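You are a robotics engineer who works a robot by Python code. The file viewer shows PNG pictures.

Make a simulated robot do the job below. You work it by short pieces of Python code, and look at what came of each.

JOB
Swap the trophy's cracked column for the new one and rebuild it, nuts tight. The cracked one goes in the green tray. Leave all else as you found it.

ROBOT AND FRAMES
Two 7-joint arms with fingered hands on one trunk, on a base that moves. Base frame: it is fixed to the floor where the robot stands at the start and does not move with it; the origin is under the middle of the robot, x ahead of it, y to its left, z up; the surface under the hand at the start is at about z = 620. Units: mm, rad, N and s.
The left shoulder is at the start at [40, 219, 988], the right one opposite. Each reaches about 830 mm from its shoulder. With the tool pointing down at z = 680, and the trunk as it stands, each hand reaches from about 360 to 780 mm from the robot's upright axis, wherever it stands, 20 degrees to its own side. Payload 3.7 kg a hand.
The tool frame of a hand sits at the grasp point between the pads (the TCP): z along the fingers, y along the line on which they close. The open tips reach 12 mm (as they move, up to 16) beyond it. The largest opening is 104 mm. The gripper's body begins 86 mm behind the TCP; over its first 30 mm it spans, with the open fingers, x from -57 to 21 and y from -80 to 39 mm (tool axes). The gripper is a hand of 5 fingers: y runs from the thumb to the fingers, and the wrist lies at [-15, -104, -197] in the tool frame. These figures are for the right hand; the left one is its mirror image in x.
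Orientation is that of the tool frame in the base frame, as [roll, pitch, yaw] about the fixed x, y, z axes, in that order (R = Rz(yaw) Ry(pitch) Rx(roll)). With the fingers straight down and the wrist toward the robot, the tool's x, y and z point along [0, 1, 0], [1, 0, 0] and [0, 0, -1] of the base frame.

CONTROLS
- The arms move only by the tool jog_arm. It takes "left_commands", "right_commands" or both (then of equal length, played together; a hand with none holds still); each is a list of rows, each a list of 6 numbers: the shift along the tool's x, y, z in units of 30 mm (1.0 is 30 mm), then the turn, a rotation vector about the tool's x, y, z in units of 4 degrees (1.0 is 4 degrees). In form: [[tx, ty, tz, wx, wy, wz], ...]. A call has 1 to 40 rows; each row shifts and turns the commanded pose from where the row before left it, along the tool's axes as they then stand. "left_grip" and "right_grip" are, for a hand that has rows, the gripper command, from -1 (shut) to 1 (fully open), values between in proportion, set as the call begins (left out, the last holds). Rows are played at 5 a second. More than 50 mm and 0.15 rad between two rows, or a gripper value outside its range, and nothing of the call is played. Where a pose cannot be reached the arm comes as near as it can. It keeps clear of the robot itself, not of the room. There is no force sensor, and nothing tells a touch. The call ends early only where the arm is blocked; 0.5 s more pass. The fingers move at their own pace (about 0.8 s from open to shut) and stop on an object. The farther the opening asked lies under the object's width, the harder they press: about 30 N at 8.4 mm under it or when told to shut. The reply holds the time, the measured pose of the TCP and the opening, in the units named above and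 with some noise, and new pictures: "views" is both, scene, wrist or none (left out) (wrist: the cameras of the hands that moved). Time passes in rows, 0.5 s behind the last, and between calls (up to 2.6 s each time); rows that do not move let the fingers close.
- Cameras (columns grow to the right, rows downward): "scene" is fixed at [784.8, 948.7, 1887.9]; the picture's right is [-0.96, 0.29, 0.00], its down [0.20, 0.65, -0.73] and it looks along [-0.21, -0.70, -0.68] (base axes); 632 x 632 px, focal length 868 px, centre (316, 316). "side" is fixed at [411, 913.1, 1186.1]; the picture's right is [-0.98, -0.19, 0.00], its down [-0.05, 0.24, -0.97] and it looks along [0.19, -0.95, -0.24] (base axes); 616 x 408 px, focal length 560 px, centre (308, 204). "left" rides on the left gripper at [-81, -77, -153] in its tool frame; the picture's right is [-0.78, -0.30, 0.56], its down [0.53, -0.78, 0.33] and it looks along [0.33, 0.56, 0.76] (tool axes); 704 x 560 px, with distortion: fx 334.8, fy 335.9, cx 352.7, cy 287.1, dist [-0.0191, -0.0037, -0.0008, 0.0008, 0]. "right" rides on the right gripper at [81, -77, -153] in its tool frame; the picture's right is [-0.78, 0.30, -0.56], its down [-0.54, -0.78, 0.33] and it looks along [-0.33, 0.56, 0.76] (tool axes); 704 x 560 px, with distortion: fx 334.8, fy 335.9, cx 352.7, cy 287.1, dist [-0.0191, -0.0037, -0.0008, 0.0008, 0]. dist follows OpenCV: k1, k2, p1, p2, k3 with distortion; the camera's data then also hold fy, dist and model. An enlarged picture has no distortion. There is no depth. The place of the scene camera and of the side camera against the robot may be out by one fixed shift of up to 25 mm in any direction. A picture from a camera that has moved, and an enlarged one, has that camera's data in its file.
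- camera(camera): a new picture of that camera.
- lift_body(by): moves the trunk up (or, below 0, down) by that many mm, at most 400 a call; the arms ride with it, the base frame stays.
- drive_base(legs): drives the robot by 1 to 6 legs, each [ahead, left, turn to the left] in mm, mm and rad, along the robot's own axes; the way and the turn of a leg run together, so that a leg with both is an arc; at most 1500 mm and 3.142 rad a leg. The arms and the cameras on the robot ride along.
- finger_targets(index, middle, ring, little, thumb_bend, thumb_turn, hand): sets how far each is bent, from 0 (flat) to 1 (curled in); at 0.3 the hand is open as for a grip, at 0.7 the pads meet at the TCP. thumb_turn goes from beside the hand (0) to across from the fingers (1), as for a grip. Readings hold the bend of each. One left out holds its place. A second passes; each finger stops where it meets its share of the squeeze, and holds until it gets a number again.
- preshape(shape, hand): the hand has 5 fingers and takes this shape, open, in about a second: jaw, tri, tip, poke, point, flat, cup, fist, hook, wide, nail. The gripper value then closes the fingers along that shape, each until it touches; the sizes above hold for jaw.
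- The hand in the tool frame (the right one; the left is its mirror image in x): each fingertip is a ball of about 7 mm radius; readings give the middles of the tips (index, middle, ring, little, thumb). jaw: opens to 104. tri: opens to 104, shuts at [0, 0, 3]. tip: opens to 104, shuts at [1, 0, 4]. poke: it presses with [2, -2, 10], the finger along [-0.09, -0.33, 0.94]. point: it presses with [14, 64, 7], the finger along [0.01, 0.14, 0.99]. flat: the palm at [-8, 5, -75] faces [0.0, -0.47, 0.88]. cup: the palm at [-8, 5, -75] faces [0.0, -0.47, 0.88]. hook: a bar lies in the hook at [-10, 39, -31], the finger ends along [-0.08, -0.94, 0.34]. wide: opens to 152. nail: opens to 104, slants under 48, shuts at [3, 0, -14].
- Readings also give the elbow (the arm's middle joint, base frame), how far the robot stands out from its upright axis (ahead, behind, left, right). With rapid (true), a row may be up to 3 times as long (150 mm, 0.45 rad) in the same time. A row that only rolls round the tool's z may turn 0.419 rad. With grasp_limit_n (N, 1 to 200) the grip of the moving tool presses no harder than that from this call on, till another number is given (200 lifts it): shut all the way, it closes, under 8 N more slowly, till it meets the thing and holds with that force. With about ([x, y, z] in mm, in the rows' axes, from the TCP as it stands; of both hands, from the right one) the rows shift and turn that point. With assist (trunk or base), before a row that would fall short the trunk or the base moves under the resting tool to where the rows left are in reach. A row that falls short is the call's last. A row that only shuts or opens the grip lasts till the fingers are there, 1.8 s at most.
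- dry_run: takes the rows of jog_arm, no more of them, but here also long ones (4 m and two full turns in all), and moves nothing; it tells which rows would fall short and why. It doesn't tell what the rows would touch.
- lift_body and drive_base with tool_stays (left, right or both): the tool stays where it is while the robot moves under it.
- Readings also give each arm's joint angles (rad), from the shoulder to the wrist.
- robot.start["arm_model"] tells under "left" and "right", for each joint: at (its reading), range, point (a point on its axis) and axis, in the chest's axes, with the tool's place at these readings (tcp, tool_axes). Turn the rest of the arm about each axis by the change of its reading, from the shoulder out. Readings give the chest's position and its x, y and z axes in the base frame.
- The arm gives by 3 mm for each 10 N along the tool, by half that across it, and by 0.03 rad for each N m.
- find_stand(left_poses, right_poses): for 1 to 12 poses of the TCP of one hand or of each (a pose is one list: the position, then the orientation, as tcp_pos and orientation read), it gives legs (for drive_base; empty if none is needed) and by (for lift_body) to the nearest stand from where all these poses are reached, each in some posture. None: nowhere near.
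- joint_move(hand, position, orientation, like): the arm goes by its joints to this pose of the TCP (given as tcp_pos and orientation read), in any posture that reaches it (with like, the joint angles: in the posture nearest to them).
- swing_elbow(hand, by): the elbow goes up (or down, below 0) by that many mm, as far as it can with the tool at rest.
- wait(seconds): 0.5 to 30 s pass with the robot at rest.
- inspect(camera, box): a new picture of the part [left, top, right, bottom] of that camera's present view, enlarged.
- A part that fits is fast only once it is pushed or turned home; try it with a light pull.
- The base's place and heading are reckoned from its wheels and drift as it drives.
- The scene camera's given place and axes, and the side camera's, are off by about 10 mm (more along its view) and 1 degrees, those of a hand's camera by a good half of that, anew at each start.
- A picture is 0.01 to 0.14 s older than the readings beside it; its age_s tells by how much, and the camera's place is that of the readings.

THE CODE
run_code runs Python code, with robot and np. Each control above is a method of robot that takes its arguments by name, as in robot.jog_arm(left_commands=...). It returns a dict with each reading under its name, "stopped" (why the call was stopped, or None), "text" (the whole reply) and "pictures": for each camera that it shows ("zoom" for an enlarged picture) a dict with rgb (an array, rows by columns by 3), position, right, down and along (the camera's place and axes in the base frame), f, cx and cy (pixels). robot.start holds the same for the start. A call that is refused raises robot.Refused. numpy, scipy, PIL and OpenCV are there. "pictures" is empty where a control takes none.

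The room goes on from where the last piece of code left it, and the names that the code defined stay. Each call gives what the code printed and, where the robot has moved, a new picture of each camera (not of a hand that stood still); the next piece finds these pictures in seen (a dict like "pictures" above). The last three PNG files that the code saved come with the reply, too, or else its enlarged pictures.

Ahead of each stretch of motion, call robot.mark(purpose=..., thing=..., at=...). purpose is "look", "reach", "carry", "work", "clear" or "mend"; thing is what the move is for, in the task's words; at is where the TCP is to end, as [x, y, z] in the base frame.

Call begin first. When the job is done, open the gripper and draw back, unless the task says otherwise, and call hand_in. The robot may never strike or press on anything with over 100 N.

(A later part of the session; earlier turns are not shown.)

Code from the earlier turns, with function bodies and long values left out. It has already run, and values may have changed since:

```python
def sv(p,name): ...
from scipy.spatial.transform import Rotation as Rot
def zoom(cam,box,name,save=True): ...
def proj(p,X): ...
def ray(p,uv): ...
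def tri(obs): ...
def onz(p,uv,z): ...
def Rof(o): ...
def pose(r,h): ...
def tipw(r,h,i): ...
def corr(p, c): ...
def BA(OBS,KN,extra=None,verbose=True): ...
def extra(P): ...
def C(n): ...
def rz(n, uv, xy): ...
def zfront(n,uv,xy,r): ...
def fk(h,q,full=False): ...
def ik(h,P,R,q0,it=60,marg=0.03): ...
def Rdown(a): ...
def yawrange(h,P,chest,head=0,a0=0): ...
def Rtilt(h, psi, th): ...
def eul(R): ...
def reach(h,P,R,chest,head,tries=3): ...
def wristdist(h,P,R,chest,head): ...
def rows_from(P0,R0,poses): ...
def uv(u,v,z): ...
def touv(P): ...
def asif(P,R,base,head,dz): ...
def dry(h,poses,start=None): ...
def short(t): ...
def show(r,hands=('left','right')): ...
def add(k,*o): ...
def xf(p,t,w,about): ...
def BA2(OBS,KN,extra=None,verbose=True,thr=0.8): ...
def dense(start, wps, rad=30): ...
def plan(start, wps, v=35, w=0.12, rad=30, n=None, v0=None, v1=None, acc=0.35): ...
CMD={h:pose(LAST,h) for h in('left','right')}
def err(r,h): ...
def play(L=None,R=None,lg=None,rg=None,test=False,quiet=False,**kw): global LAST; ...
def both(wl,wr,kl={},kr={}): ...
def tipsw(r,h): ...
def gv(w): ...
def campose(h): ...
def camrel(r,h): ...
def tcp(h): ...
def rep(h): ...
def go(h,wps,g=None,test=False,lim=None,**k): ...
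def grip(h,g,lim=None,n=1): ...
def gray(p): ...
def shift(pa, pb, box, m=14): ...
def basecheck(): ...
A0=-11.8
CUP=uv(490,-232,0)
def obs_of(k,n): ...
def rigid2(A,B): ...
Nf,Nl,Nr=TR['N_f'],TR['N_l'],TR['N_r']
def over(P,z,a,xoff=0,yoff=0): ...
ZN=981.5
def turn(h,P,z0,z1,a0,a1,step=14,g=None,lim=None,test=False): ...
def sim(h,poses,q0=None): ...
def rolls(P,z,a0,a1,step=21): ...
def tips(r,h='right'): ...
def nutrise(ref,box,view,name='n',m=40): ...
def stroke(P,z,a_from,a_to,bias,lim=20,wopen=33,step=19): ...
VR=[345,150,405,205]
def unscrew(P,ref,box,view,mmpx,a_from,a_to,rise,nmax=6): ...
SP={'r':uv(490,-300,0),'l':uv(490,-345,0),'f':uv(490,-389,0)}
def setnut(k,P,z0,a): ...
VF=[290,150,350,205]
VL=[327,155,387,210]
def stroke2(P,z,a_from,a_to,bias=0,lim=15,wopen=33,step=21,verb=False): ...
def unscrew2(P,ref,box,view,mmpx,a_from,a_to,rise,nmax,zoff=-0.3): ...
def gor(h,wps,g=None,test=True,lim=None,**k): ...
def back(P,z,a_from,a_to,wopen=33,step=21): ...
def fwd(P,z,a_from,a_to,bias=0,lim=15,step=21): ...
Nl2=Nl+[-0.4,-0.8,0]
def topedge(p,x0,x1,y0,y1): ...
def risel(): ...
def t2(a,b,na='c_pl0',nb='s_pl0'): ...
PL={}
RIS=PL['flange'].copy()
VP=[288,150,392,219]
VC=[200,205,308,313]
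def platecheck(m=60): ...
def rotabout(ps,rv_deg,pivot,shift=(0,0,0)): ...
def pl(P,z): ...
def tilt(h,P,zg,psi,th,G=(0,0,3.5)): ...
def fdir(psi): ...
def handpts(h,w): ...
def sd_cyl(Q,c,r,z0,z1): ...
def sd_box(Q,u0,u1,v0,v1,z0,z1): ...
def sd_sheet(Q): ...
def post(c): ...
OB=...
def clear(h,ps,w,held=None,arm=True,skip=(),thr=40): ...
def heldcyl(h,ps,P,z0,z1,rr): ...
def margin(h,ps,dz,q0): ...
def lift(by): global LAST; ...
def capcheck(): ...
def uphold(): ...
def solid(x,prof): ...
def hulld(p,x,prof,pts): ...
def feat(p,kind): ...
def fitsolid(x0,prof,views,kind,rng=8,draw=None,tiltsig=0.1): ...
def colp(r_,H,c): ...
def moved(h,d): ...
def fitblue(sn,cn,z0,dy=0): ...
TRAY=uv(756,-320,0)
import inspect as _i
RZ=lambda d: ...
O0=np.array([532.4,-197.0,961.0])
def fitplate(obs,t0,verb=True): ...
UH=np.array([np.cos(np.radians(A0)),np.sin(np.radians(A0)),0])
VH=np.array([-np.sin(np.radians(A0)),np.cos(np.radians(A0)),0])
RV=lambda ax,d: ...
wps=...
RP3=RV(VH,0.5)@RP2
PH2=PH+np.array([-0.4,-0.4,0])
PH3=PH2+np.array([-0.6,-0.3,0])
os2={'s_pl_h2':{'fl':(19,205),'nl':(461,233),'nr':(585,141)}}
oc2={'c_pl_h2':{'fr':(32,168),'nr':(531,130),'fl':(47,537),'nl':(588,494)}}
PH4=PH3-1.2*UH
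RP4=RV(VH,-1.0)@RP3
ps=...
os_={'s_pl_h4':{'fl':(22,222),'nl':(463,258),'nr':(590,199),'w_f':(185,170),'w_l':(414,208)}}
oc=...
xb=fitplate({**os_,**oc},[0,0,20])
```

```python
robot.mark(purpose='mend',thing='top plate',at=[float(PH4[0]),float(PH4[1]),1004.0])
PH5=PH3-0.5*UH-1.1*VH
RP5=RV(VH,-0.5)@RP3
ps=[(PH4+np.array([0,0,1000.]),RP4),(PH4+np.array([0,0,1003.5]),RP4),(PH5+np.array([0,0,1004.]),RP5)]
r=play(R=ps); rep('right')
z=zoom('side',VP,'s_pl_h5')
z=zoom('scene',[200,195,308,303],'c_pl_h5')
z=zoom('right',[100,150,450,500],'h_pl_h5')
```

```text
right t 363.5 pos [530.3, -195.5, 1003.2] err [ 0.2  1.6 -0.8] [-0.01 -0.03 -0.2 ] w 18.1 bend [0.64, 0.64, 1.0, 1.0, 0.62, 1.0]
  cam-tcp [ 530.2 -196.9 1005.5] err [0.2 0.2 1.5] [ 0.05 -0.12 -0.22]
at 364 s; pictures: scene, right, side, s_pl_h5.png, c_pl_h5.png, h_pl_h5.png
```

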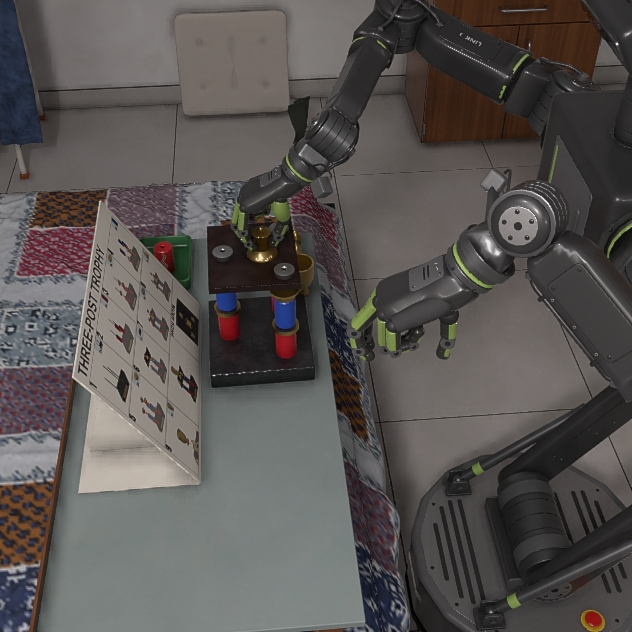

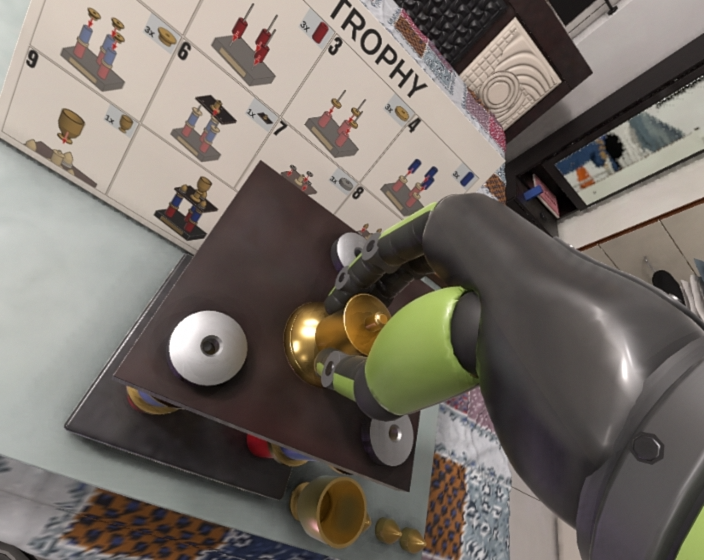

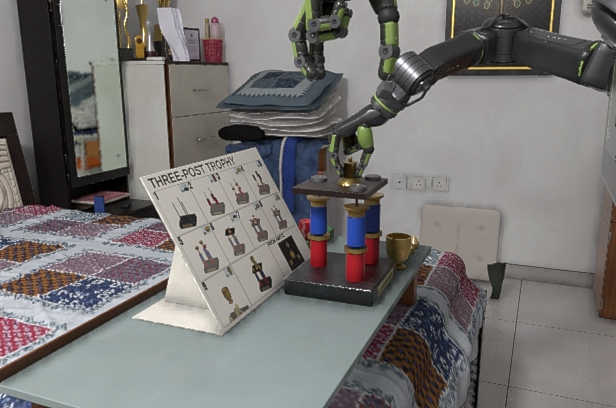

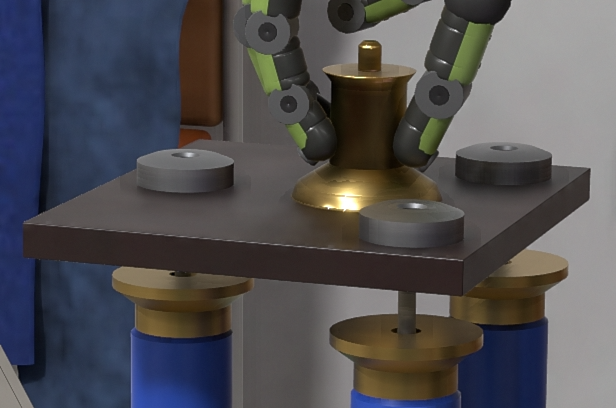

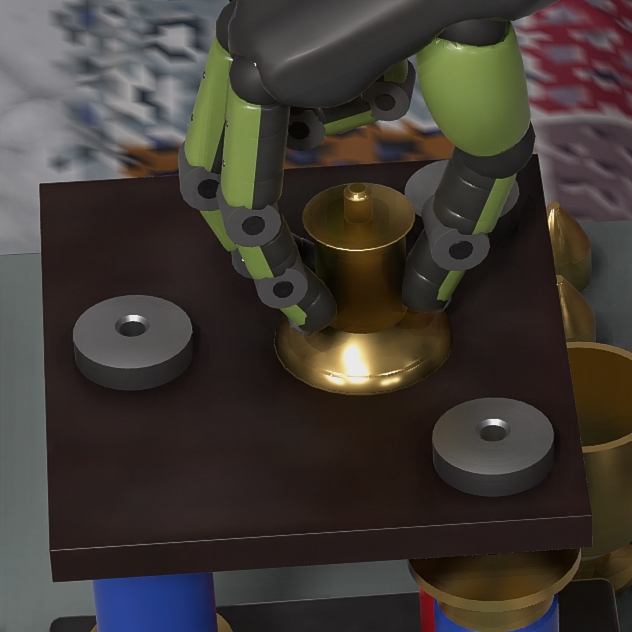

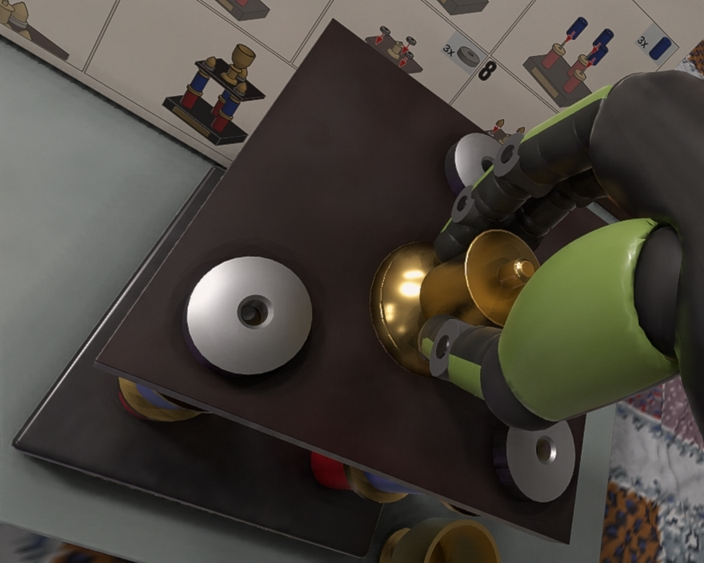

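```python
os_={'s_pl_h5':{'fl':(23,225),'nl':(464,260),'nr':(590,168),'w_f':(185,153),'w_l':(414,206)}}
oc={'c_pl_h5':{'fr':(40,184),'nr':(538,154),'fl':(50,550),'nl':(591,516),'w_f':(132,326),'w_l':(494,430),'stud':(358,188),'flange':(359,217)}}
xb=fitplate({**os_,**oc},[0,0,20])
for k in ('fl','nl','nr','w_f','w_l'):
    P,e=tri([(C('s_pl_h5'),os_['s_pl_h5'][k]),(C('c_pl_h5'),oc['c_pl_h5'][k])]); d=P-PL[k]; print(k,np.round(P,1),'du %.1f dv %.1f dz %.1f'%(d@UH,d@VH,d[2]),np.round(e,1))
# reference, picked the same way
o0s={'fl':(21,287),'nl':(461,321),'nr':(584,220),'rod_f':(182,177),'rod_l':(408,228),'rod_r':(501,167)}
o0c={'fl':(58,553),'nl':(592,511),'nr':(533,148),'rod_f':(133,290),'rod_l':(490,392),'rod_r':(461,148)}
for k in o0s:
    P,e=tri([(C('s_pl0'),o0s[k]),(C('c_pl0'),o0c[k])]); d=P-PL[k]; print('ref',k,np.round(P,1),'du %.1f dv %.1f dz %.1f'%(d@UH,d@VH,d[2]))
# rods relative to plate corners in the reference
e1=(PL['fl']-PL['nl']); e1[2]=0; L1=np.linalg.norm(e1); e1/=L1
e2=(PL['nr']-PL['nl']); e2[2]=0; L2=np.linalg.norm(e2); e2/=L2
print(L1,L2,np.degrees(np.arctan2(e1[1],e1[0])),np.degrees(np.arctan2(e2[1],e2[0])))
for k in ('rod_f','rod_l','rod_r','stud','flange'):
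    d=PL[k]-PL['nl']; print(k,round(d@e1,2),round(d@e2,2))
```

```text
shift [-0.9  0.1 20.7] rot about u 0.21 v -0.75 z -0.34 res [ 0.4 -3.6 -1.3 -1.2 -0.2 -0.8  0.   4.1 -2.8  3.3 -0.2 -2.  -0.6 -1.2
  1.  -1.   1.3 -2.   1.9  3.8 -0.6  2.9 -0.1 -1.   0.4 -1.7]
fl [ 637.3 -132.3  981.7] du 0.1 dv -1.7 dz 20.8 [0.1 0.1]
nl [ 490.3 -103.5  980.6] du -0.4 dv -0.1 dz 19.6 [0.4 0.4]
nr [ 459.1 -269.3  980.6] du -1.6 dv 0.5 dz 19.5 [0. 0.]
w_f [ 596.4 -208.4  993.1] du -0.7 dv -0.9 dz 22.9 [0.2 0.2]
w_l [ 509.2 -135.1  991.1] du -1.2 dv -0.4 dz 21.4 [0.3 0.3]
ref fl [ 637.6 -129.4  961.4] du -0.3 dv 1.1 dz 0.6
ref nl [ 490.6 -103.1  961.2] du -0.1 dv 0.5 dz 0.2
ref nr [ 461.  -269.4  961.4] du 0.2 dv 0.8 dz 0.2
ref rod_f [ 597.1 -208.3  984.8] du -0.1 dv 1.0 dz 0.2
ref rod_l [ 510.8 -135.   984. ] du 0.1 dv 0.0 dz -0.2
ref rod_r [ 489.3 -246.1  984.4] du -0.0 dv 0.4 dz -0.1
149.4068281618603 169.33568804395165 -10.445599670021961 -100.24951393494742
rod_f 123.73 85.16
rod_l 25.46 27.4
rod_r 24.49 140.94
stud 57.99 84.79
flange 57.93 84.47
at 364 s; pictures: none, as the robot has not moved
```

```python
basecheck()
PH6=PH2+0.2*UH-0.6*VH
RP6=RZ(-0.3)@RP3
robot.mark(purpose='carry',thing='top plate',at=[float(PH6[0]),float(PH6[1]),984.0])
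ps=[(PH6+np.array([0,0,zz]),RP6) for zz in (1004,1002.5,1000.5,998.5)]
r=play(R=ps); rep('right')
z=zoom('side',VP,'s_pl_h6')
z=zoom('scene',[200,195,308,303],'c_pl_h6')
z=zoom('right',[100,150,450,500],'h_pl_h6')
```

```text
base shift px: side (-0.0, 0.0, 1.0) (0.0, 0.0, 1.0) scene (0.0, 0.1, 1.0) (0.0, -0.0, 1.0)
right t 364.5 pos [531.3, -196.4, 1000.8] err [-0.2  0.   2.3] [ 0.09  0.08 -0.48] w 18.1 bend [0.65, 0.64, 1.0, 1.0, 0.62, 1.0]
  cam-tcp [ 532.7 -197.6  999.8] err [ 1.2 -1.2  1.3] [ 0.1   0.03 -0.54]
at 365 s; pictures: scene, right, side, s_pl_h6.png, c_pl_h6.png, h_pl_h6.png
```

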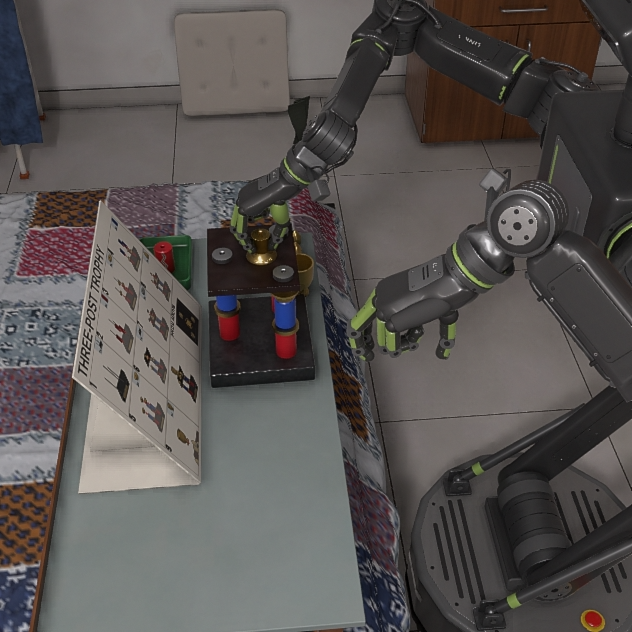

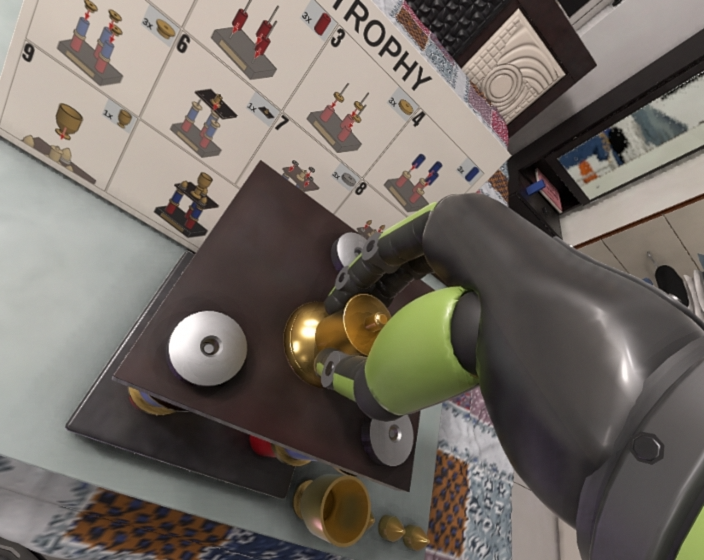

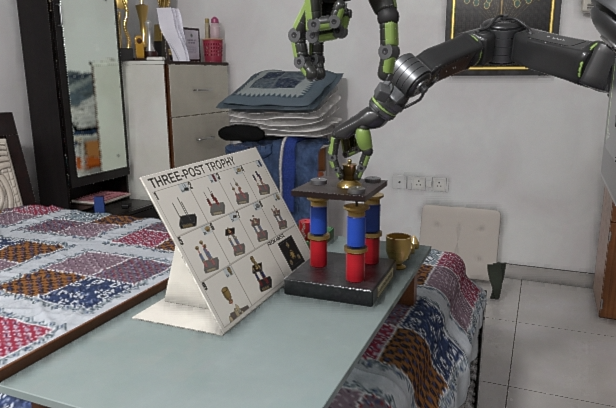

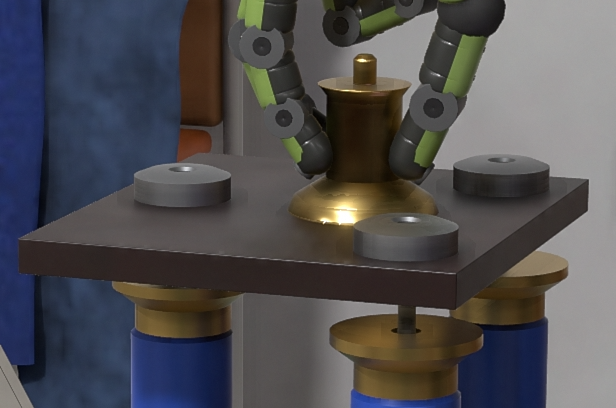

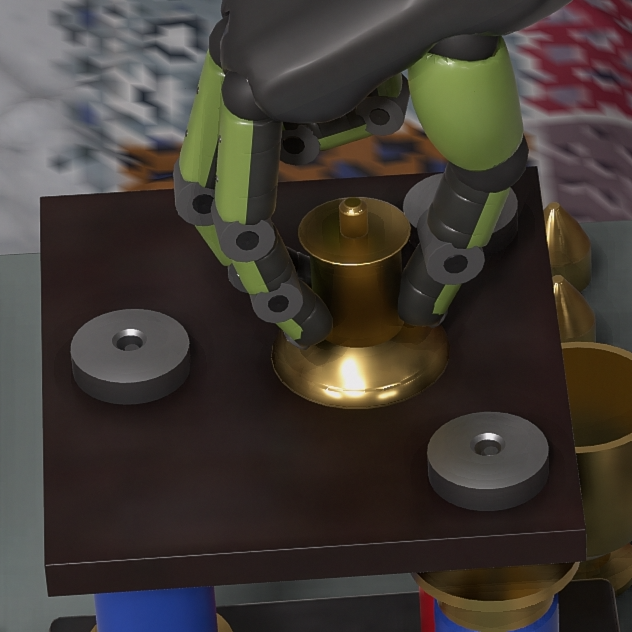

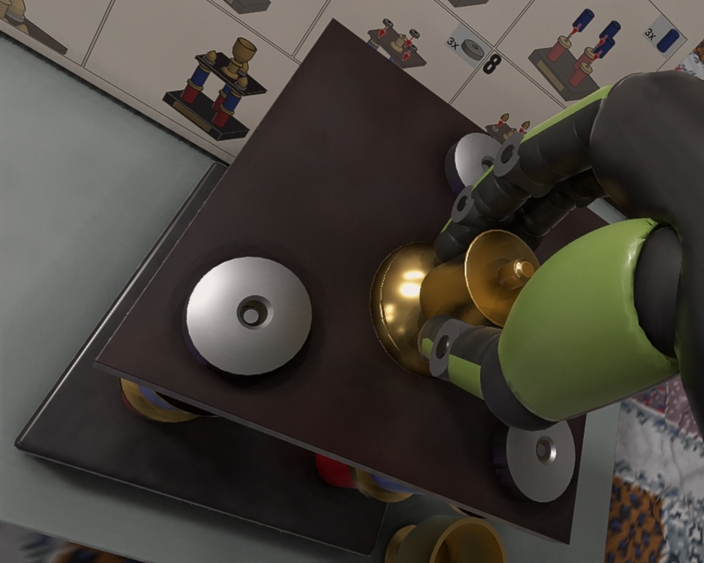

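```python
PH7=PH6-0.2*UH+0.2*VH
ps=[(PH7+np.array([0,0,zz]),RP3) for zz in (996,993,990,987,984.5,982.5)]
r=play(R=ps); rep('right')
z=zoom('side',VP,'s_pl_h7')
z=zoom('scene',VC,'c_pl_h7')
z=zoom('right',[100,150,450,500],'h_pl_h7')
```

```text
right t 365.9 pos [531.5, -195.0, 984.6] err [0.2 1.2 2.1] [-0.04  0.29 -0.33] w 18.1 bend [0.65, 0.64, 1.0, 1.0, 0.62, 1.0]
  cam-tcp [ 533.2 -195.8  985.3] err [1.9 0.3 2.8] [ 0.03  0.05 -0.31]
at 366 s; pictures: scene, right, side, s_pl_h7.png, c_pl_h7.png, h_pl_h7.png
```

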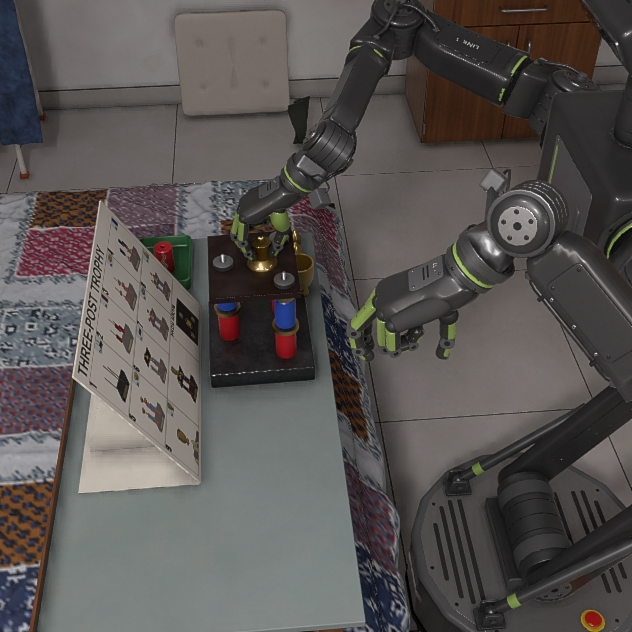

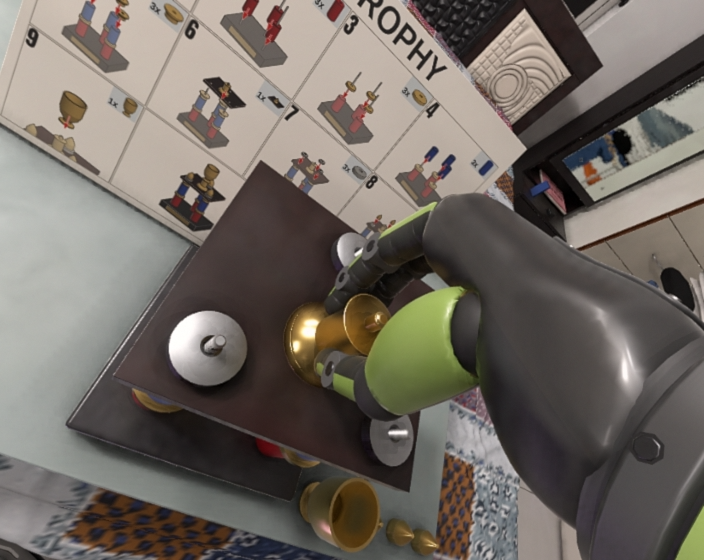

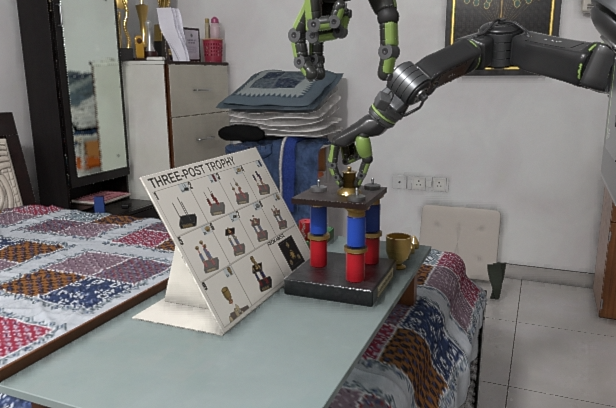

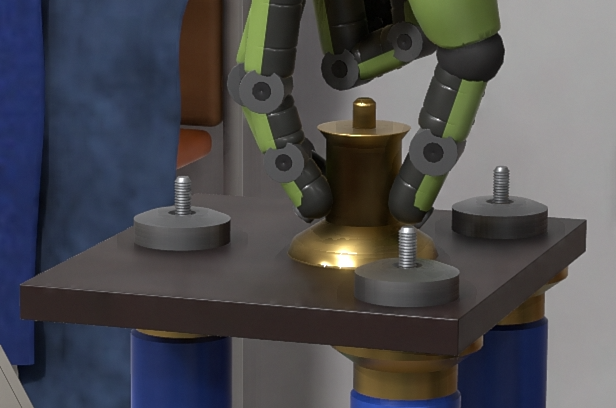

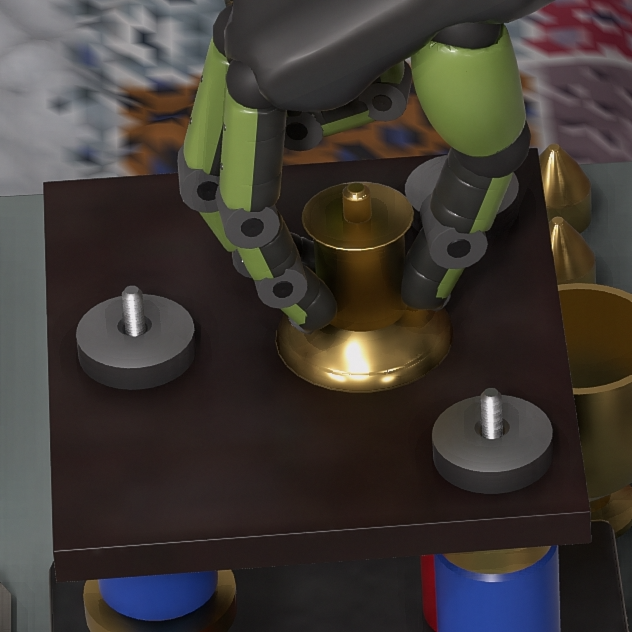

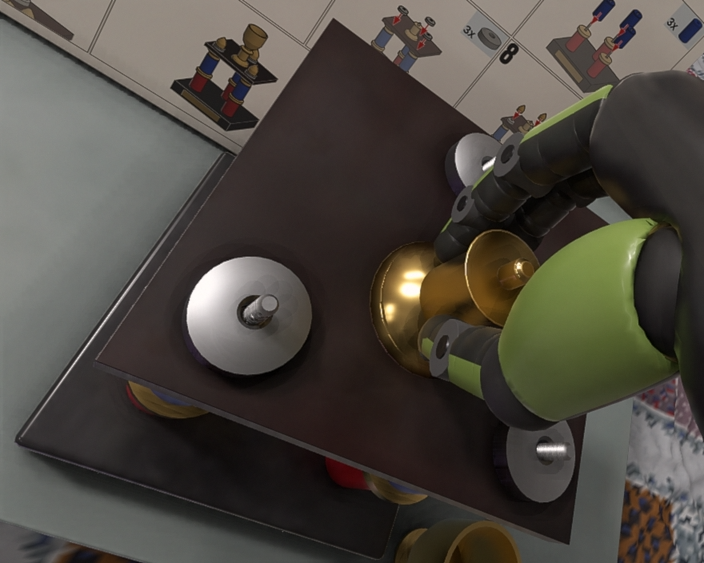

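```python
pts=np.array([[CUP[0],CUP[1],900.],[516,-420,850.],[398,-480,830.]])
for k in OB: print(k,np.round(OB[k](pts),1))
def sdcyl(P,c,r,z0,z1):
    d=np.stack([np.hypot(P[...,0]-c[0],P[...,1]-c[1])-r,np.maximum(z0-P[...,2],P[...,2]-z1)],-1)
    return np.linalg.norm(np.maximum(d,0),axis=-1)+np.minimum(d.max(-1),0)
def sdplate(P):
    q=P-PL['nl']; a=q@e1; b=q@e2
    d=np.stack([np.maximum(-a,a-L1),np.maximum(-b,b-L2),np.maximum(949.5-P[...,2],P[...,2]-961.5)],-1)
    return np.linalg.norm(np.maximum(d,0),axis=-1)+np.minimum(d.max(-1),0)
OB['plate']=sdplate
OB['riser']=lambda P: np.minimum.reduce([sdcyl(P,RIS,12,961,1006),sdcyl(P,RIS,14.5,1003,1006),sdcyl(P,RIS,23,961,968),sdcyl(P,RIS,4,961,1016)])
OB['rods']=lambda P: np.minimum.reduce([np.minimum(sdcyl(P,n,3,950,984.5),sdcyl(P,n,17,961,969.7)) for n in (Nf,Nr,Nl)])
OB['cracked']=lambda P: sdcyl(P,TRAY,18,767,835)
print(SP,Nf,Nr,Nl,Nl2,ZN)
p0,R0=CMD['right']
NT={'l':np.array([397.5,-480.5,0]),'f':np.array([407.2,-438.5,0]),'r':np.array([418.0,-392.5,0])}
wps=[(p0+np.array([0,0,62.]),Rdown(A0)),over(uv(515,-260),1040,A0),over(NT['l'],900,A0),over(NT['l'],815,A0)]
ps=plan(CMD['right'],wps,v=45,rad=50,v1=8)
clear('right',ps,46)
for p,R in ps: print(np.round(p,1),np.round(touv(p),1))
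play(R=ps,test=True)
```

```text
table [135.5  85.5  65.5]
base [109.6 130.9 206.4]
sheet [234.7 161.  279. ]
post_f [181.5 202.6 314.2]
post_r [ 80.6 152.7 229.5]
post_l [186.8 262.5 341.6]
cup [ 59.   95.4 126.5]
nuts [115.  101.8  31. ]
plate [123.1  19.   64.5]
tray [233.4 120.3 213.8]
cracked [341.7 405.9 488.7]
{'r': array([ 418.29620494, -393.86328203,    0.        ]), 'l': array([ 400.09605633, -480.98247963,    0.        ]), 'f': array([ 409.09388261, -437.91231453,    0.        ])} [ 597.10245705 -209.75989505 1003.70847726] [ 489.08403175 -246.73351912 1003.65262418] [ 510.80755555 -134.60128081 1003.66705212] [ 510.40755555 -135.40128081 1003.66705212] 981.5
Traceback (most recent call last):
  File "code139", line 17, in <module>
    wps=[(p0+np.array([0,0,62.]),Rdown(A0)),over(uv(515,-260),1040,A0),over(NT['l'],900,A0),over(NT['l'],815,A0)]
                                                 ~~^^^^^^^^^^
TypeError: uv() missing 1 required positional argument: 'z'
at 366 s; pictures: none, as the robot has not moved
```

```python
wps=[(p0+np.array([0,0,62.]),Rdown(A0)),over(uv(520,-250,0),1040,A0),over(NT['l'],900,A0),over(NT['l'],815,A0)]
ps=plan(CMD['right'],wps,v=45,rad=50,v1=8)
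clear('right',ps,46)
for p,R in ps: print(np.round(p,1),np.round(touv(p),1))
play(R=ps,test=True)
```

```text
clearance {'table': (39.5, 13.5, (9, 29, 3)), 'post_f': (22.0, 0.0, (9, 40, -8)), 'nuts': (11.9, 13.5, (9, 29, 3)), 'plate': (19.3, 0.0, (0, -30, 3)), 'riser': (7.6, 0.5, (-9, 29, 3)), 'rods': (21.9, 0.0, (9, 29, 3))}
[ 531.3 -196.2 1001.9] [ 560.2  -83.4 1001.9]
[ 528.  -203.3 1032.9] [ 558.4  -91.  1032.9]
[ 511.  -239.  1043.2] [ 549.1 -129.5 1043.2]
[ 493.  -277.  1042.2] [ 539.2 -170.3 1042.2]
[ 475.1 -314.9 1040.7] [ 529.4 -211.1 1040.7]
[ 457.8 -351.3 1029.8] [ 520.  -250.3 1029.8]
[ 443.3 -382.4 1006. ] [ 512.1 -283.7 1006. ]
[ 430.6 -409.6  976.7] [ 505.2 -312.9  976.7]
[ 417.9 -436.8  947.3] [ 498.4 -342.1  947.3]
[ 405.9 -462.6  916.6] [ 491.9 -369.8  916.6]
[ 398.7 -478.   880.3] [ 488.  -386.4  880.3]
[ 397.5 -480.5  849.1] [ 487.4 -389.1  849.1]
[ 397.5 -480.5  827.3] [ 487.4 -389.1  827.3]
[ 397.5 -480.5  815. ] [ 487.4 -389.1  815. ]
dry [14] every row is in reach
at 366 s; pictures: scene, side
```

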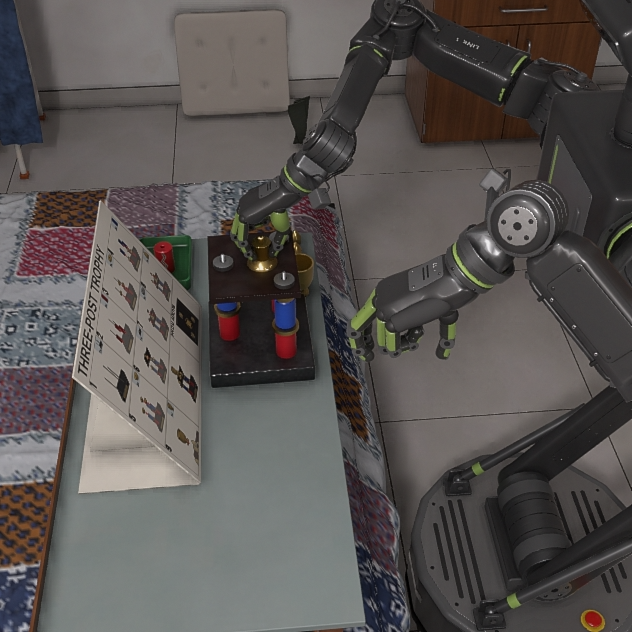

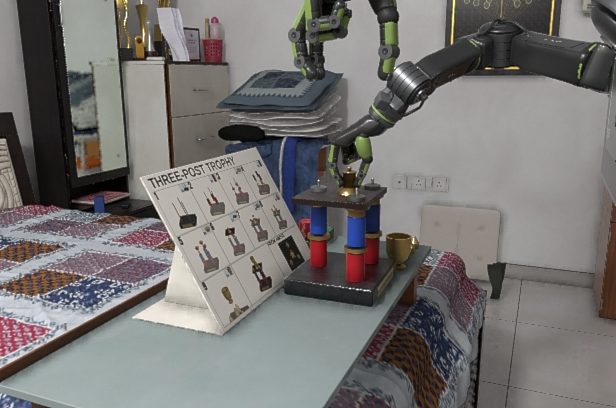

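```python
robot.mark(purpose='clear',thing='top plate',at=[float(p0[0]),float(p0[1]),1040.0])
r=grip('right',gv(46))
if r['right_grip_width']>42:
    ps=plan(CMD['right'],wps,v=45,rad=35,v1=8)
    robot.mark(purpose='reach',thing='nut',at=[float(NT['l'][0]),float(NT['l'][1]),776.0])
    r=play(R=ps); rep('right')
    z=zoom('side',VP,'s_pl1')
    z=zoom('scene',VC,'c_pl1')
    z=zoom('right',[150,230,400,430],'h_nl')
```

```text
right t 367.4 pos [531.7, -197.1, 984.7] err [ 0.4 -0.9  2.2] [ 0.03  0.1  -0.32] w 47.4 bend [0.52, 0.52, 0.96, 0.97, 0.51, 1.0]
  cam-tcp [ 532.1 -195.4  983.2] err [0.8 0.8 0.7] [-0.03  0.24 -0.26]
  tips [[8.8, 29.7, 3.9], [-8.4, 30.3, 4.4], [0.0, -32.0, 3.3]]
right t 371.3 pos [397.2, -479.2, 816.2] err [-0.3  1.3  1.2] [ 0.08 -0.17 -0.16] w 47.3 bend [0.52, 0.52, 0.95, 0.96, 0.51, 1.0]
  cam-tcp [ 398.3 -480.5  815.1] err [ 0.8 -0.   0.1] [ 0.02 -0.13 -0.2 ]
at 371 s; pictures: scene, right, side, s_pl1.png, c_pl1.png, h_nl.png
```

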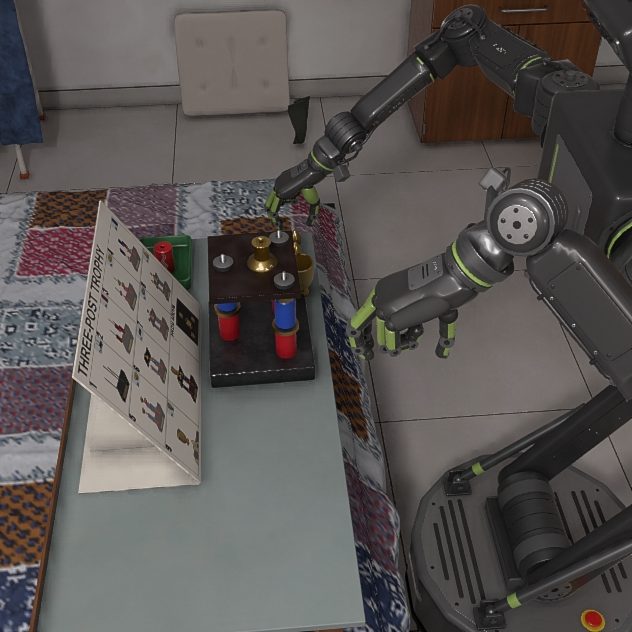

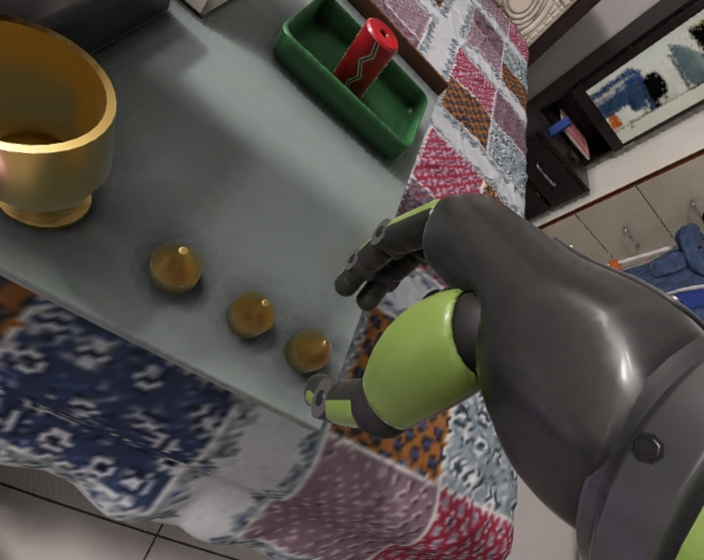

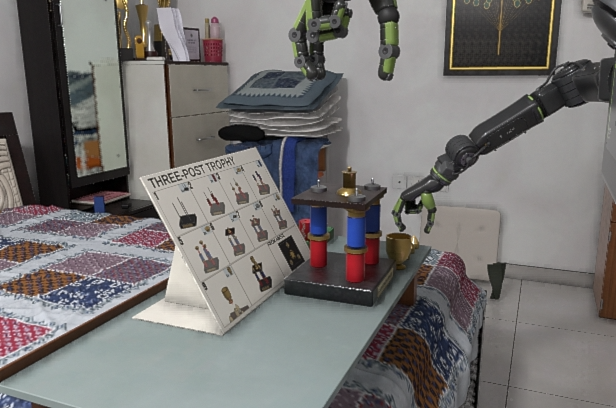

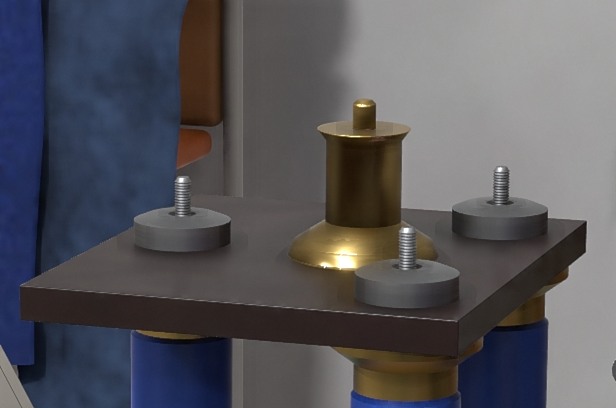

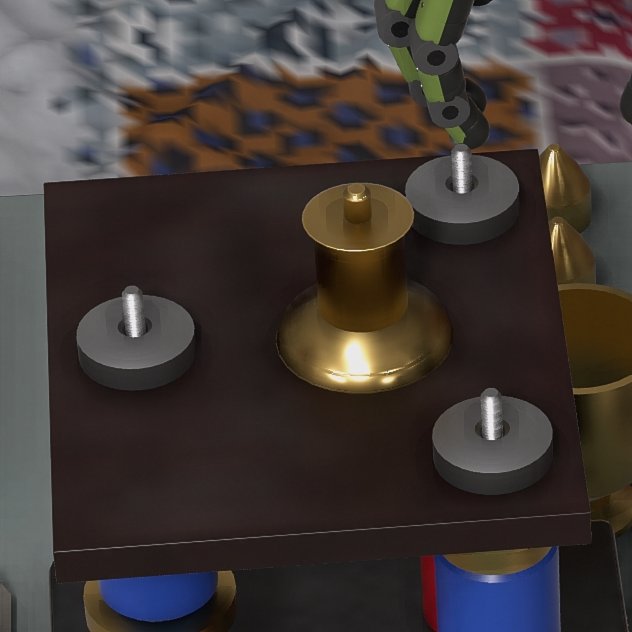

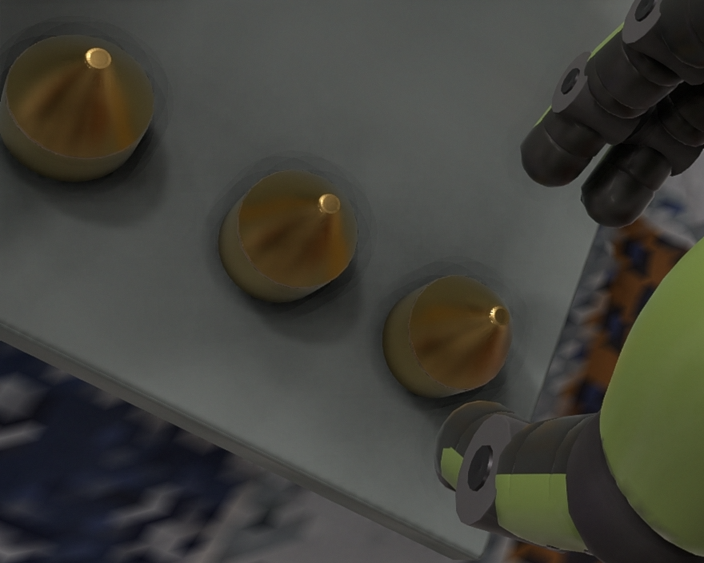

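```python
c=C('h_nl')
for k,px,px2 in (('r',(98,58),(78,97)),('f',(329,204),(297,230)),('l',(499,316),(461,333))):
    print(k,np.round(onz(c,px,798.0),1),np.round(onz(c,px2,778.5),1),NT[k])
cs=C('c_pl1')
print(onz(cs,(555,146),798.3),onz(cs,(557,219),798.3))
```

```text
r [ 417.  -393.3  798. ] [ 417.2 -392.7  778.5] [ 418.  -392.5    0. ]
f [ 406.  -439.9  798. ] [ 406.3 -440.1  778.5] [ 407.2 -438.5    0. ]
l [ 395.6 -480.5  798. ] [ 396.  -481.8  778.5] [ 397.5 -480.5    0. ]
[ 398.61395725 -477.49699049  798.3       ] [ 409.55876201 -436.50395159  798.3       ]
at 371 s; pictures: none, as the robot has not moved
```

```python
g=over(NT['l'],775.6,A0)
r=go('right',[g],v=14,v1=5)
if abs(r['right_tcp_pos'][2]-776.5)<3:
    r=grip('right',-1,lim=15)
z=zoom('right',[250,260,400,380],'h_nl_g')
# plan the carry
wps=[over(NT['l'],850,A0),over(uv(485,-300,0),1000,A0-25),over(uv(480,-140,0),1045,A0-70),over(Nl2,1040,-112),over(Nl2,1003,-112)]
ps=plan(CMD['right'],wps,v=42,w=0.14,rad=35,v1=5)
clear('right',ps,20)
for p,R in ps: print(np.round(p,1),np.round(touv(p),1))
play(R=ps,test=True)
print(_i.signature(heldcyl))
```

```text
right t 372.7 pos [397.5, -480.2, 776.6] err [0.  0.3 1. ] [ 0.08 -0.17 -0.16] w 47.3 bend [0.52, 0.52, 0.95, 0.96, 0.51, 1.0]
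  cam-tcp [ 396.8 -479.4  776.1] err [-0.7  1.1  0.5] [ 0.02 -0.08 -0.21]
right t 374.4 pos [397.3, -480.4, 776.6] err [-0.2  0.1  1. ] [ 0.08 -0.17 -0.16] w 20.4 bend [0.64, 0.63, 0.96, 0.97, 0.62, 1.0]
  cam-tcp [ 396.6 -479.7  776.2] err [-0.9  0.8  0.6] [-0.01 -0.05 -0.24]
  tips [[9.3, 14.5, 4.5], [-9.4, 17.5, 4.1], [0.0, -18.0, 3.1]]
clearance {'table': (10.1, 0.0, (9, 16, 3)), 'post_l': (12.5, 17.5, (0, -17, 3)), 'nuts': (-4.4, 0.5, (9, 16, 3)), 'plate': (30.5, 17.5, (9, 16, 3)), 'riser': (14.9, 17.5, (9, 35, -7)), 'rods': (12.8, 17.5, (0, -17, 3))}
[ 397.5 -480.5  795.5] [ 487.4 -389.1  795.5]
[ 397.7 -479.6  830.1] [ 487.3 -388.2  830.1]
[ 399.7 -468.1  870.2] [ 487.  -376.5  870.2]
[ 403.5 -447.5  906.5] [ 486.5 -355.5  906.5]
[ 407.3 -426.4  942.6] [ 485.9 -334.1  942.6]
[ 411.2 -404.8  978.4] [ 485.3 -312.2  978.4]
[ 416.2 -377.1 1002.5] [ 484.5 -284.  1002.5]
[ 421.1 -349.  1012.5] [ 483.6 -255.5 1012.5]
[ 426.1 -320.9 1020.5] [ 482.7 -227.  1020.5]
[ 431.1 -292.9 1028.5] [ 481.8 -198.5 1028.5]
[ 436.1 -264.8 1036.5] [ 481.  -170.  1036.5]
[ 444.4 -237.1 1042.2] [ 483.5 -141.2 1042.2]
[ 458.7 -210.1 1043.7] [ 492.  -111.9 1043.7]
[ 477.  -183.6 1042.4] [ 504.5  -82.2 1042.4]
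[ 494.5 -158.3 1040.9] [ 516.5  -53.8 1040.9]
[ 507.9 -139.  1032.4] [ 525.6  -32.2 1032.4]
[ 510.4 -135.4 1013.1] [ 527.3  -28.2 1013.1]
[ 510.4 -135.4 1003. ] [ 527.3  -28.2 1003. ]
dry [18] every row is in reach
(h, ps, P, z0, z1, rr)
at 374 s; pictures: scene, right, side, h_nl_g.png
```

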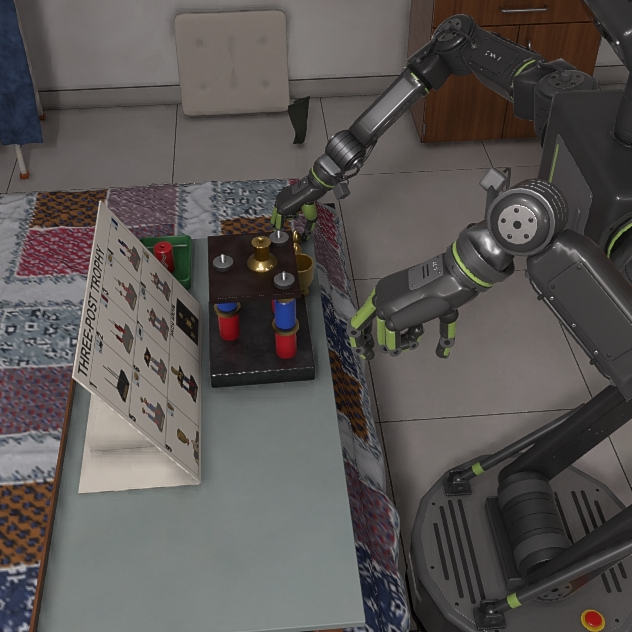

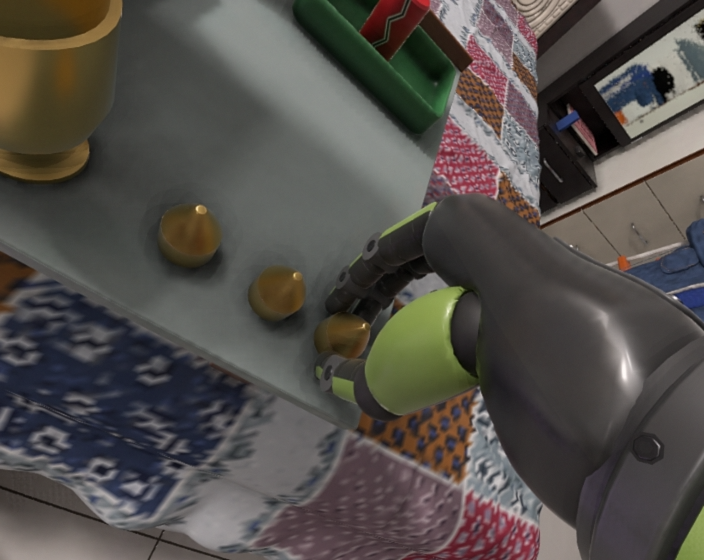

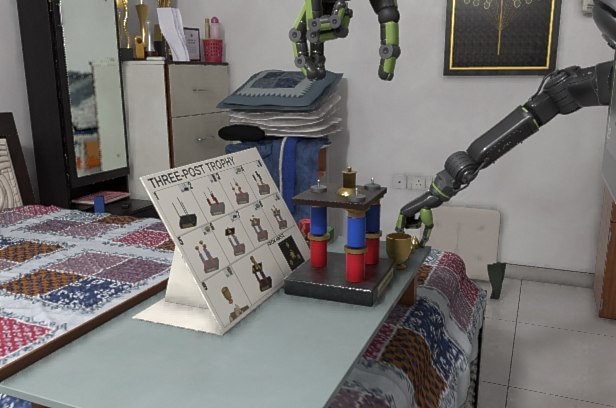

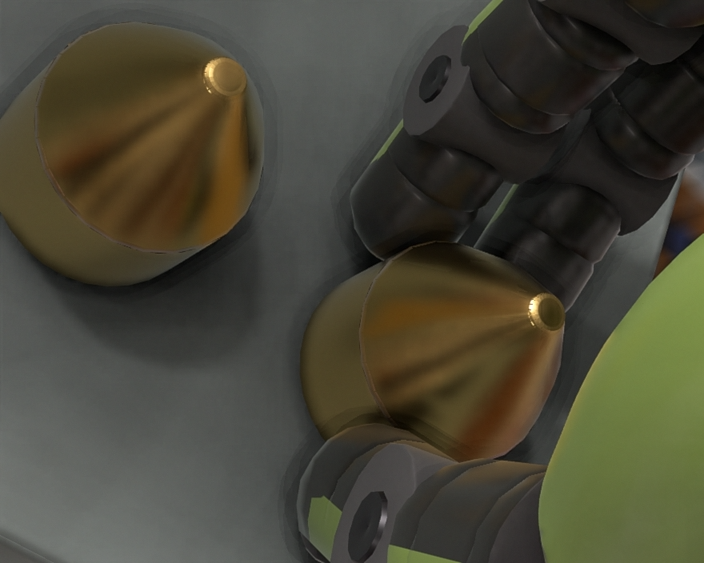

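```python
robot.mark(purpose='carry',thing='nut',at=[float(Nl2[0]),float(Nl2[1]),984.5])
r=play(R=ps); rep('right'); print(tips(r,'right'))
print(VL,VF,VR)
z=zoom('side',[330,160,390,200],'s_nl_h')
z=zoom('scene',[260,240,308,288],'c_nl_h')
z=zoom('right',[250,260,400,380],'h_nl_h')
```

```text
right t 379.1 pos [509.9, -136.7, 1003.7] err [-0.5 -1.3  0.7] [ 0.27 -0.05 -0.4 ] w 17.6 bend [0.64, 0.63, 1.0, 1.0, 0.62, 1.0]
  cam-tcp [ 509.8 -137.2 1003.4] err [-0.6 -1.8  0.4] [ 0.12 -0.08 -0.47]
[[9.1, 13.5, 3.8], [-8.6, 16.3, 3.6], [-0.1, -17.1, 2.9]]
[327, 155, 387, 210] [290, 150, 350, 205] [345, 150, 405, 205]
at 379 s; pictures: scene, right, side, s_nl_h.png, c_nl_h.png, h_nl_h.png
```

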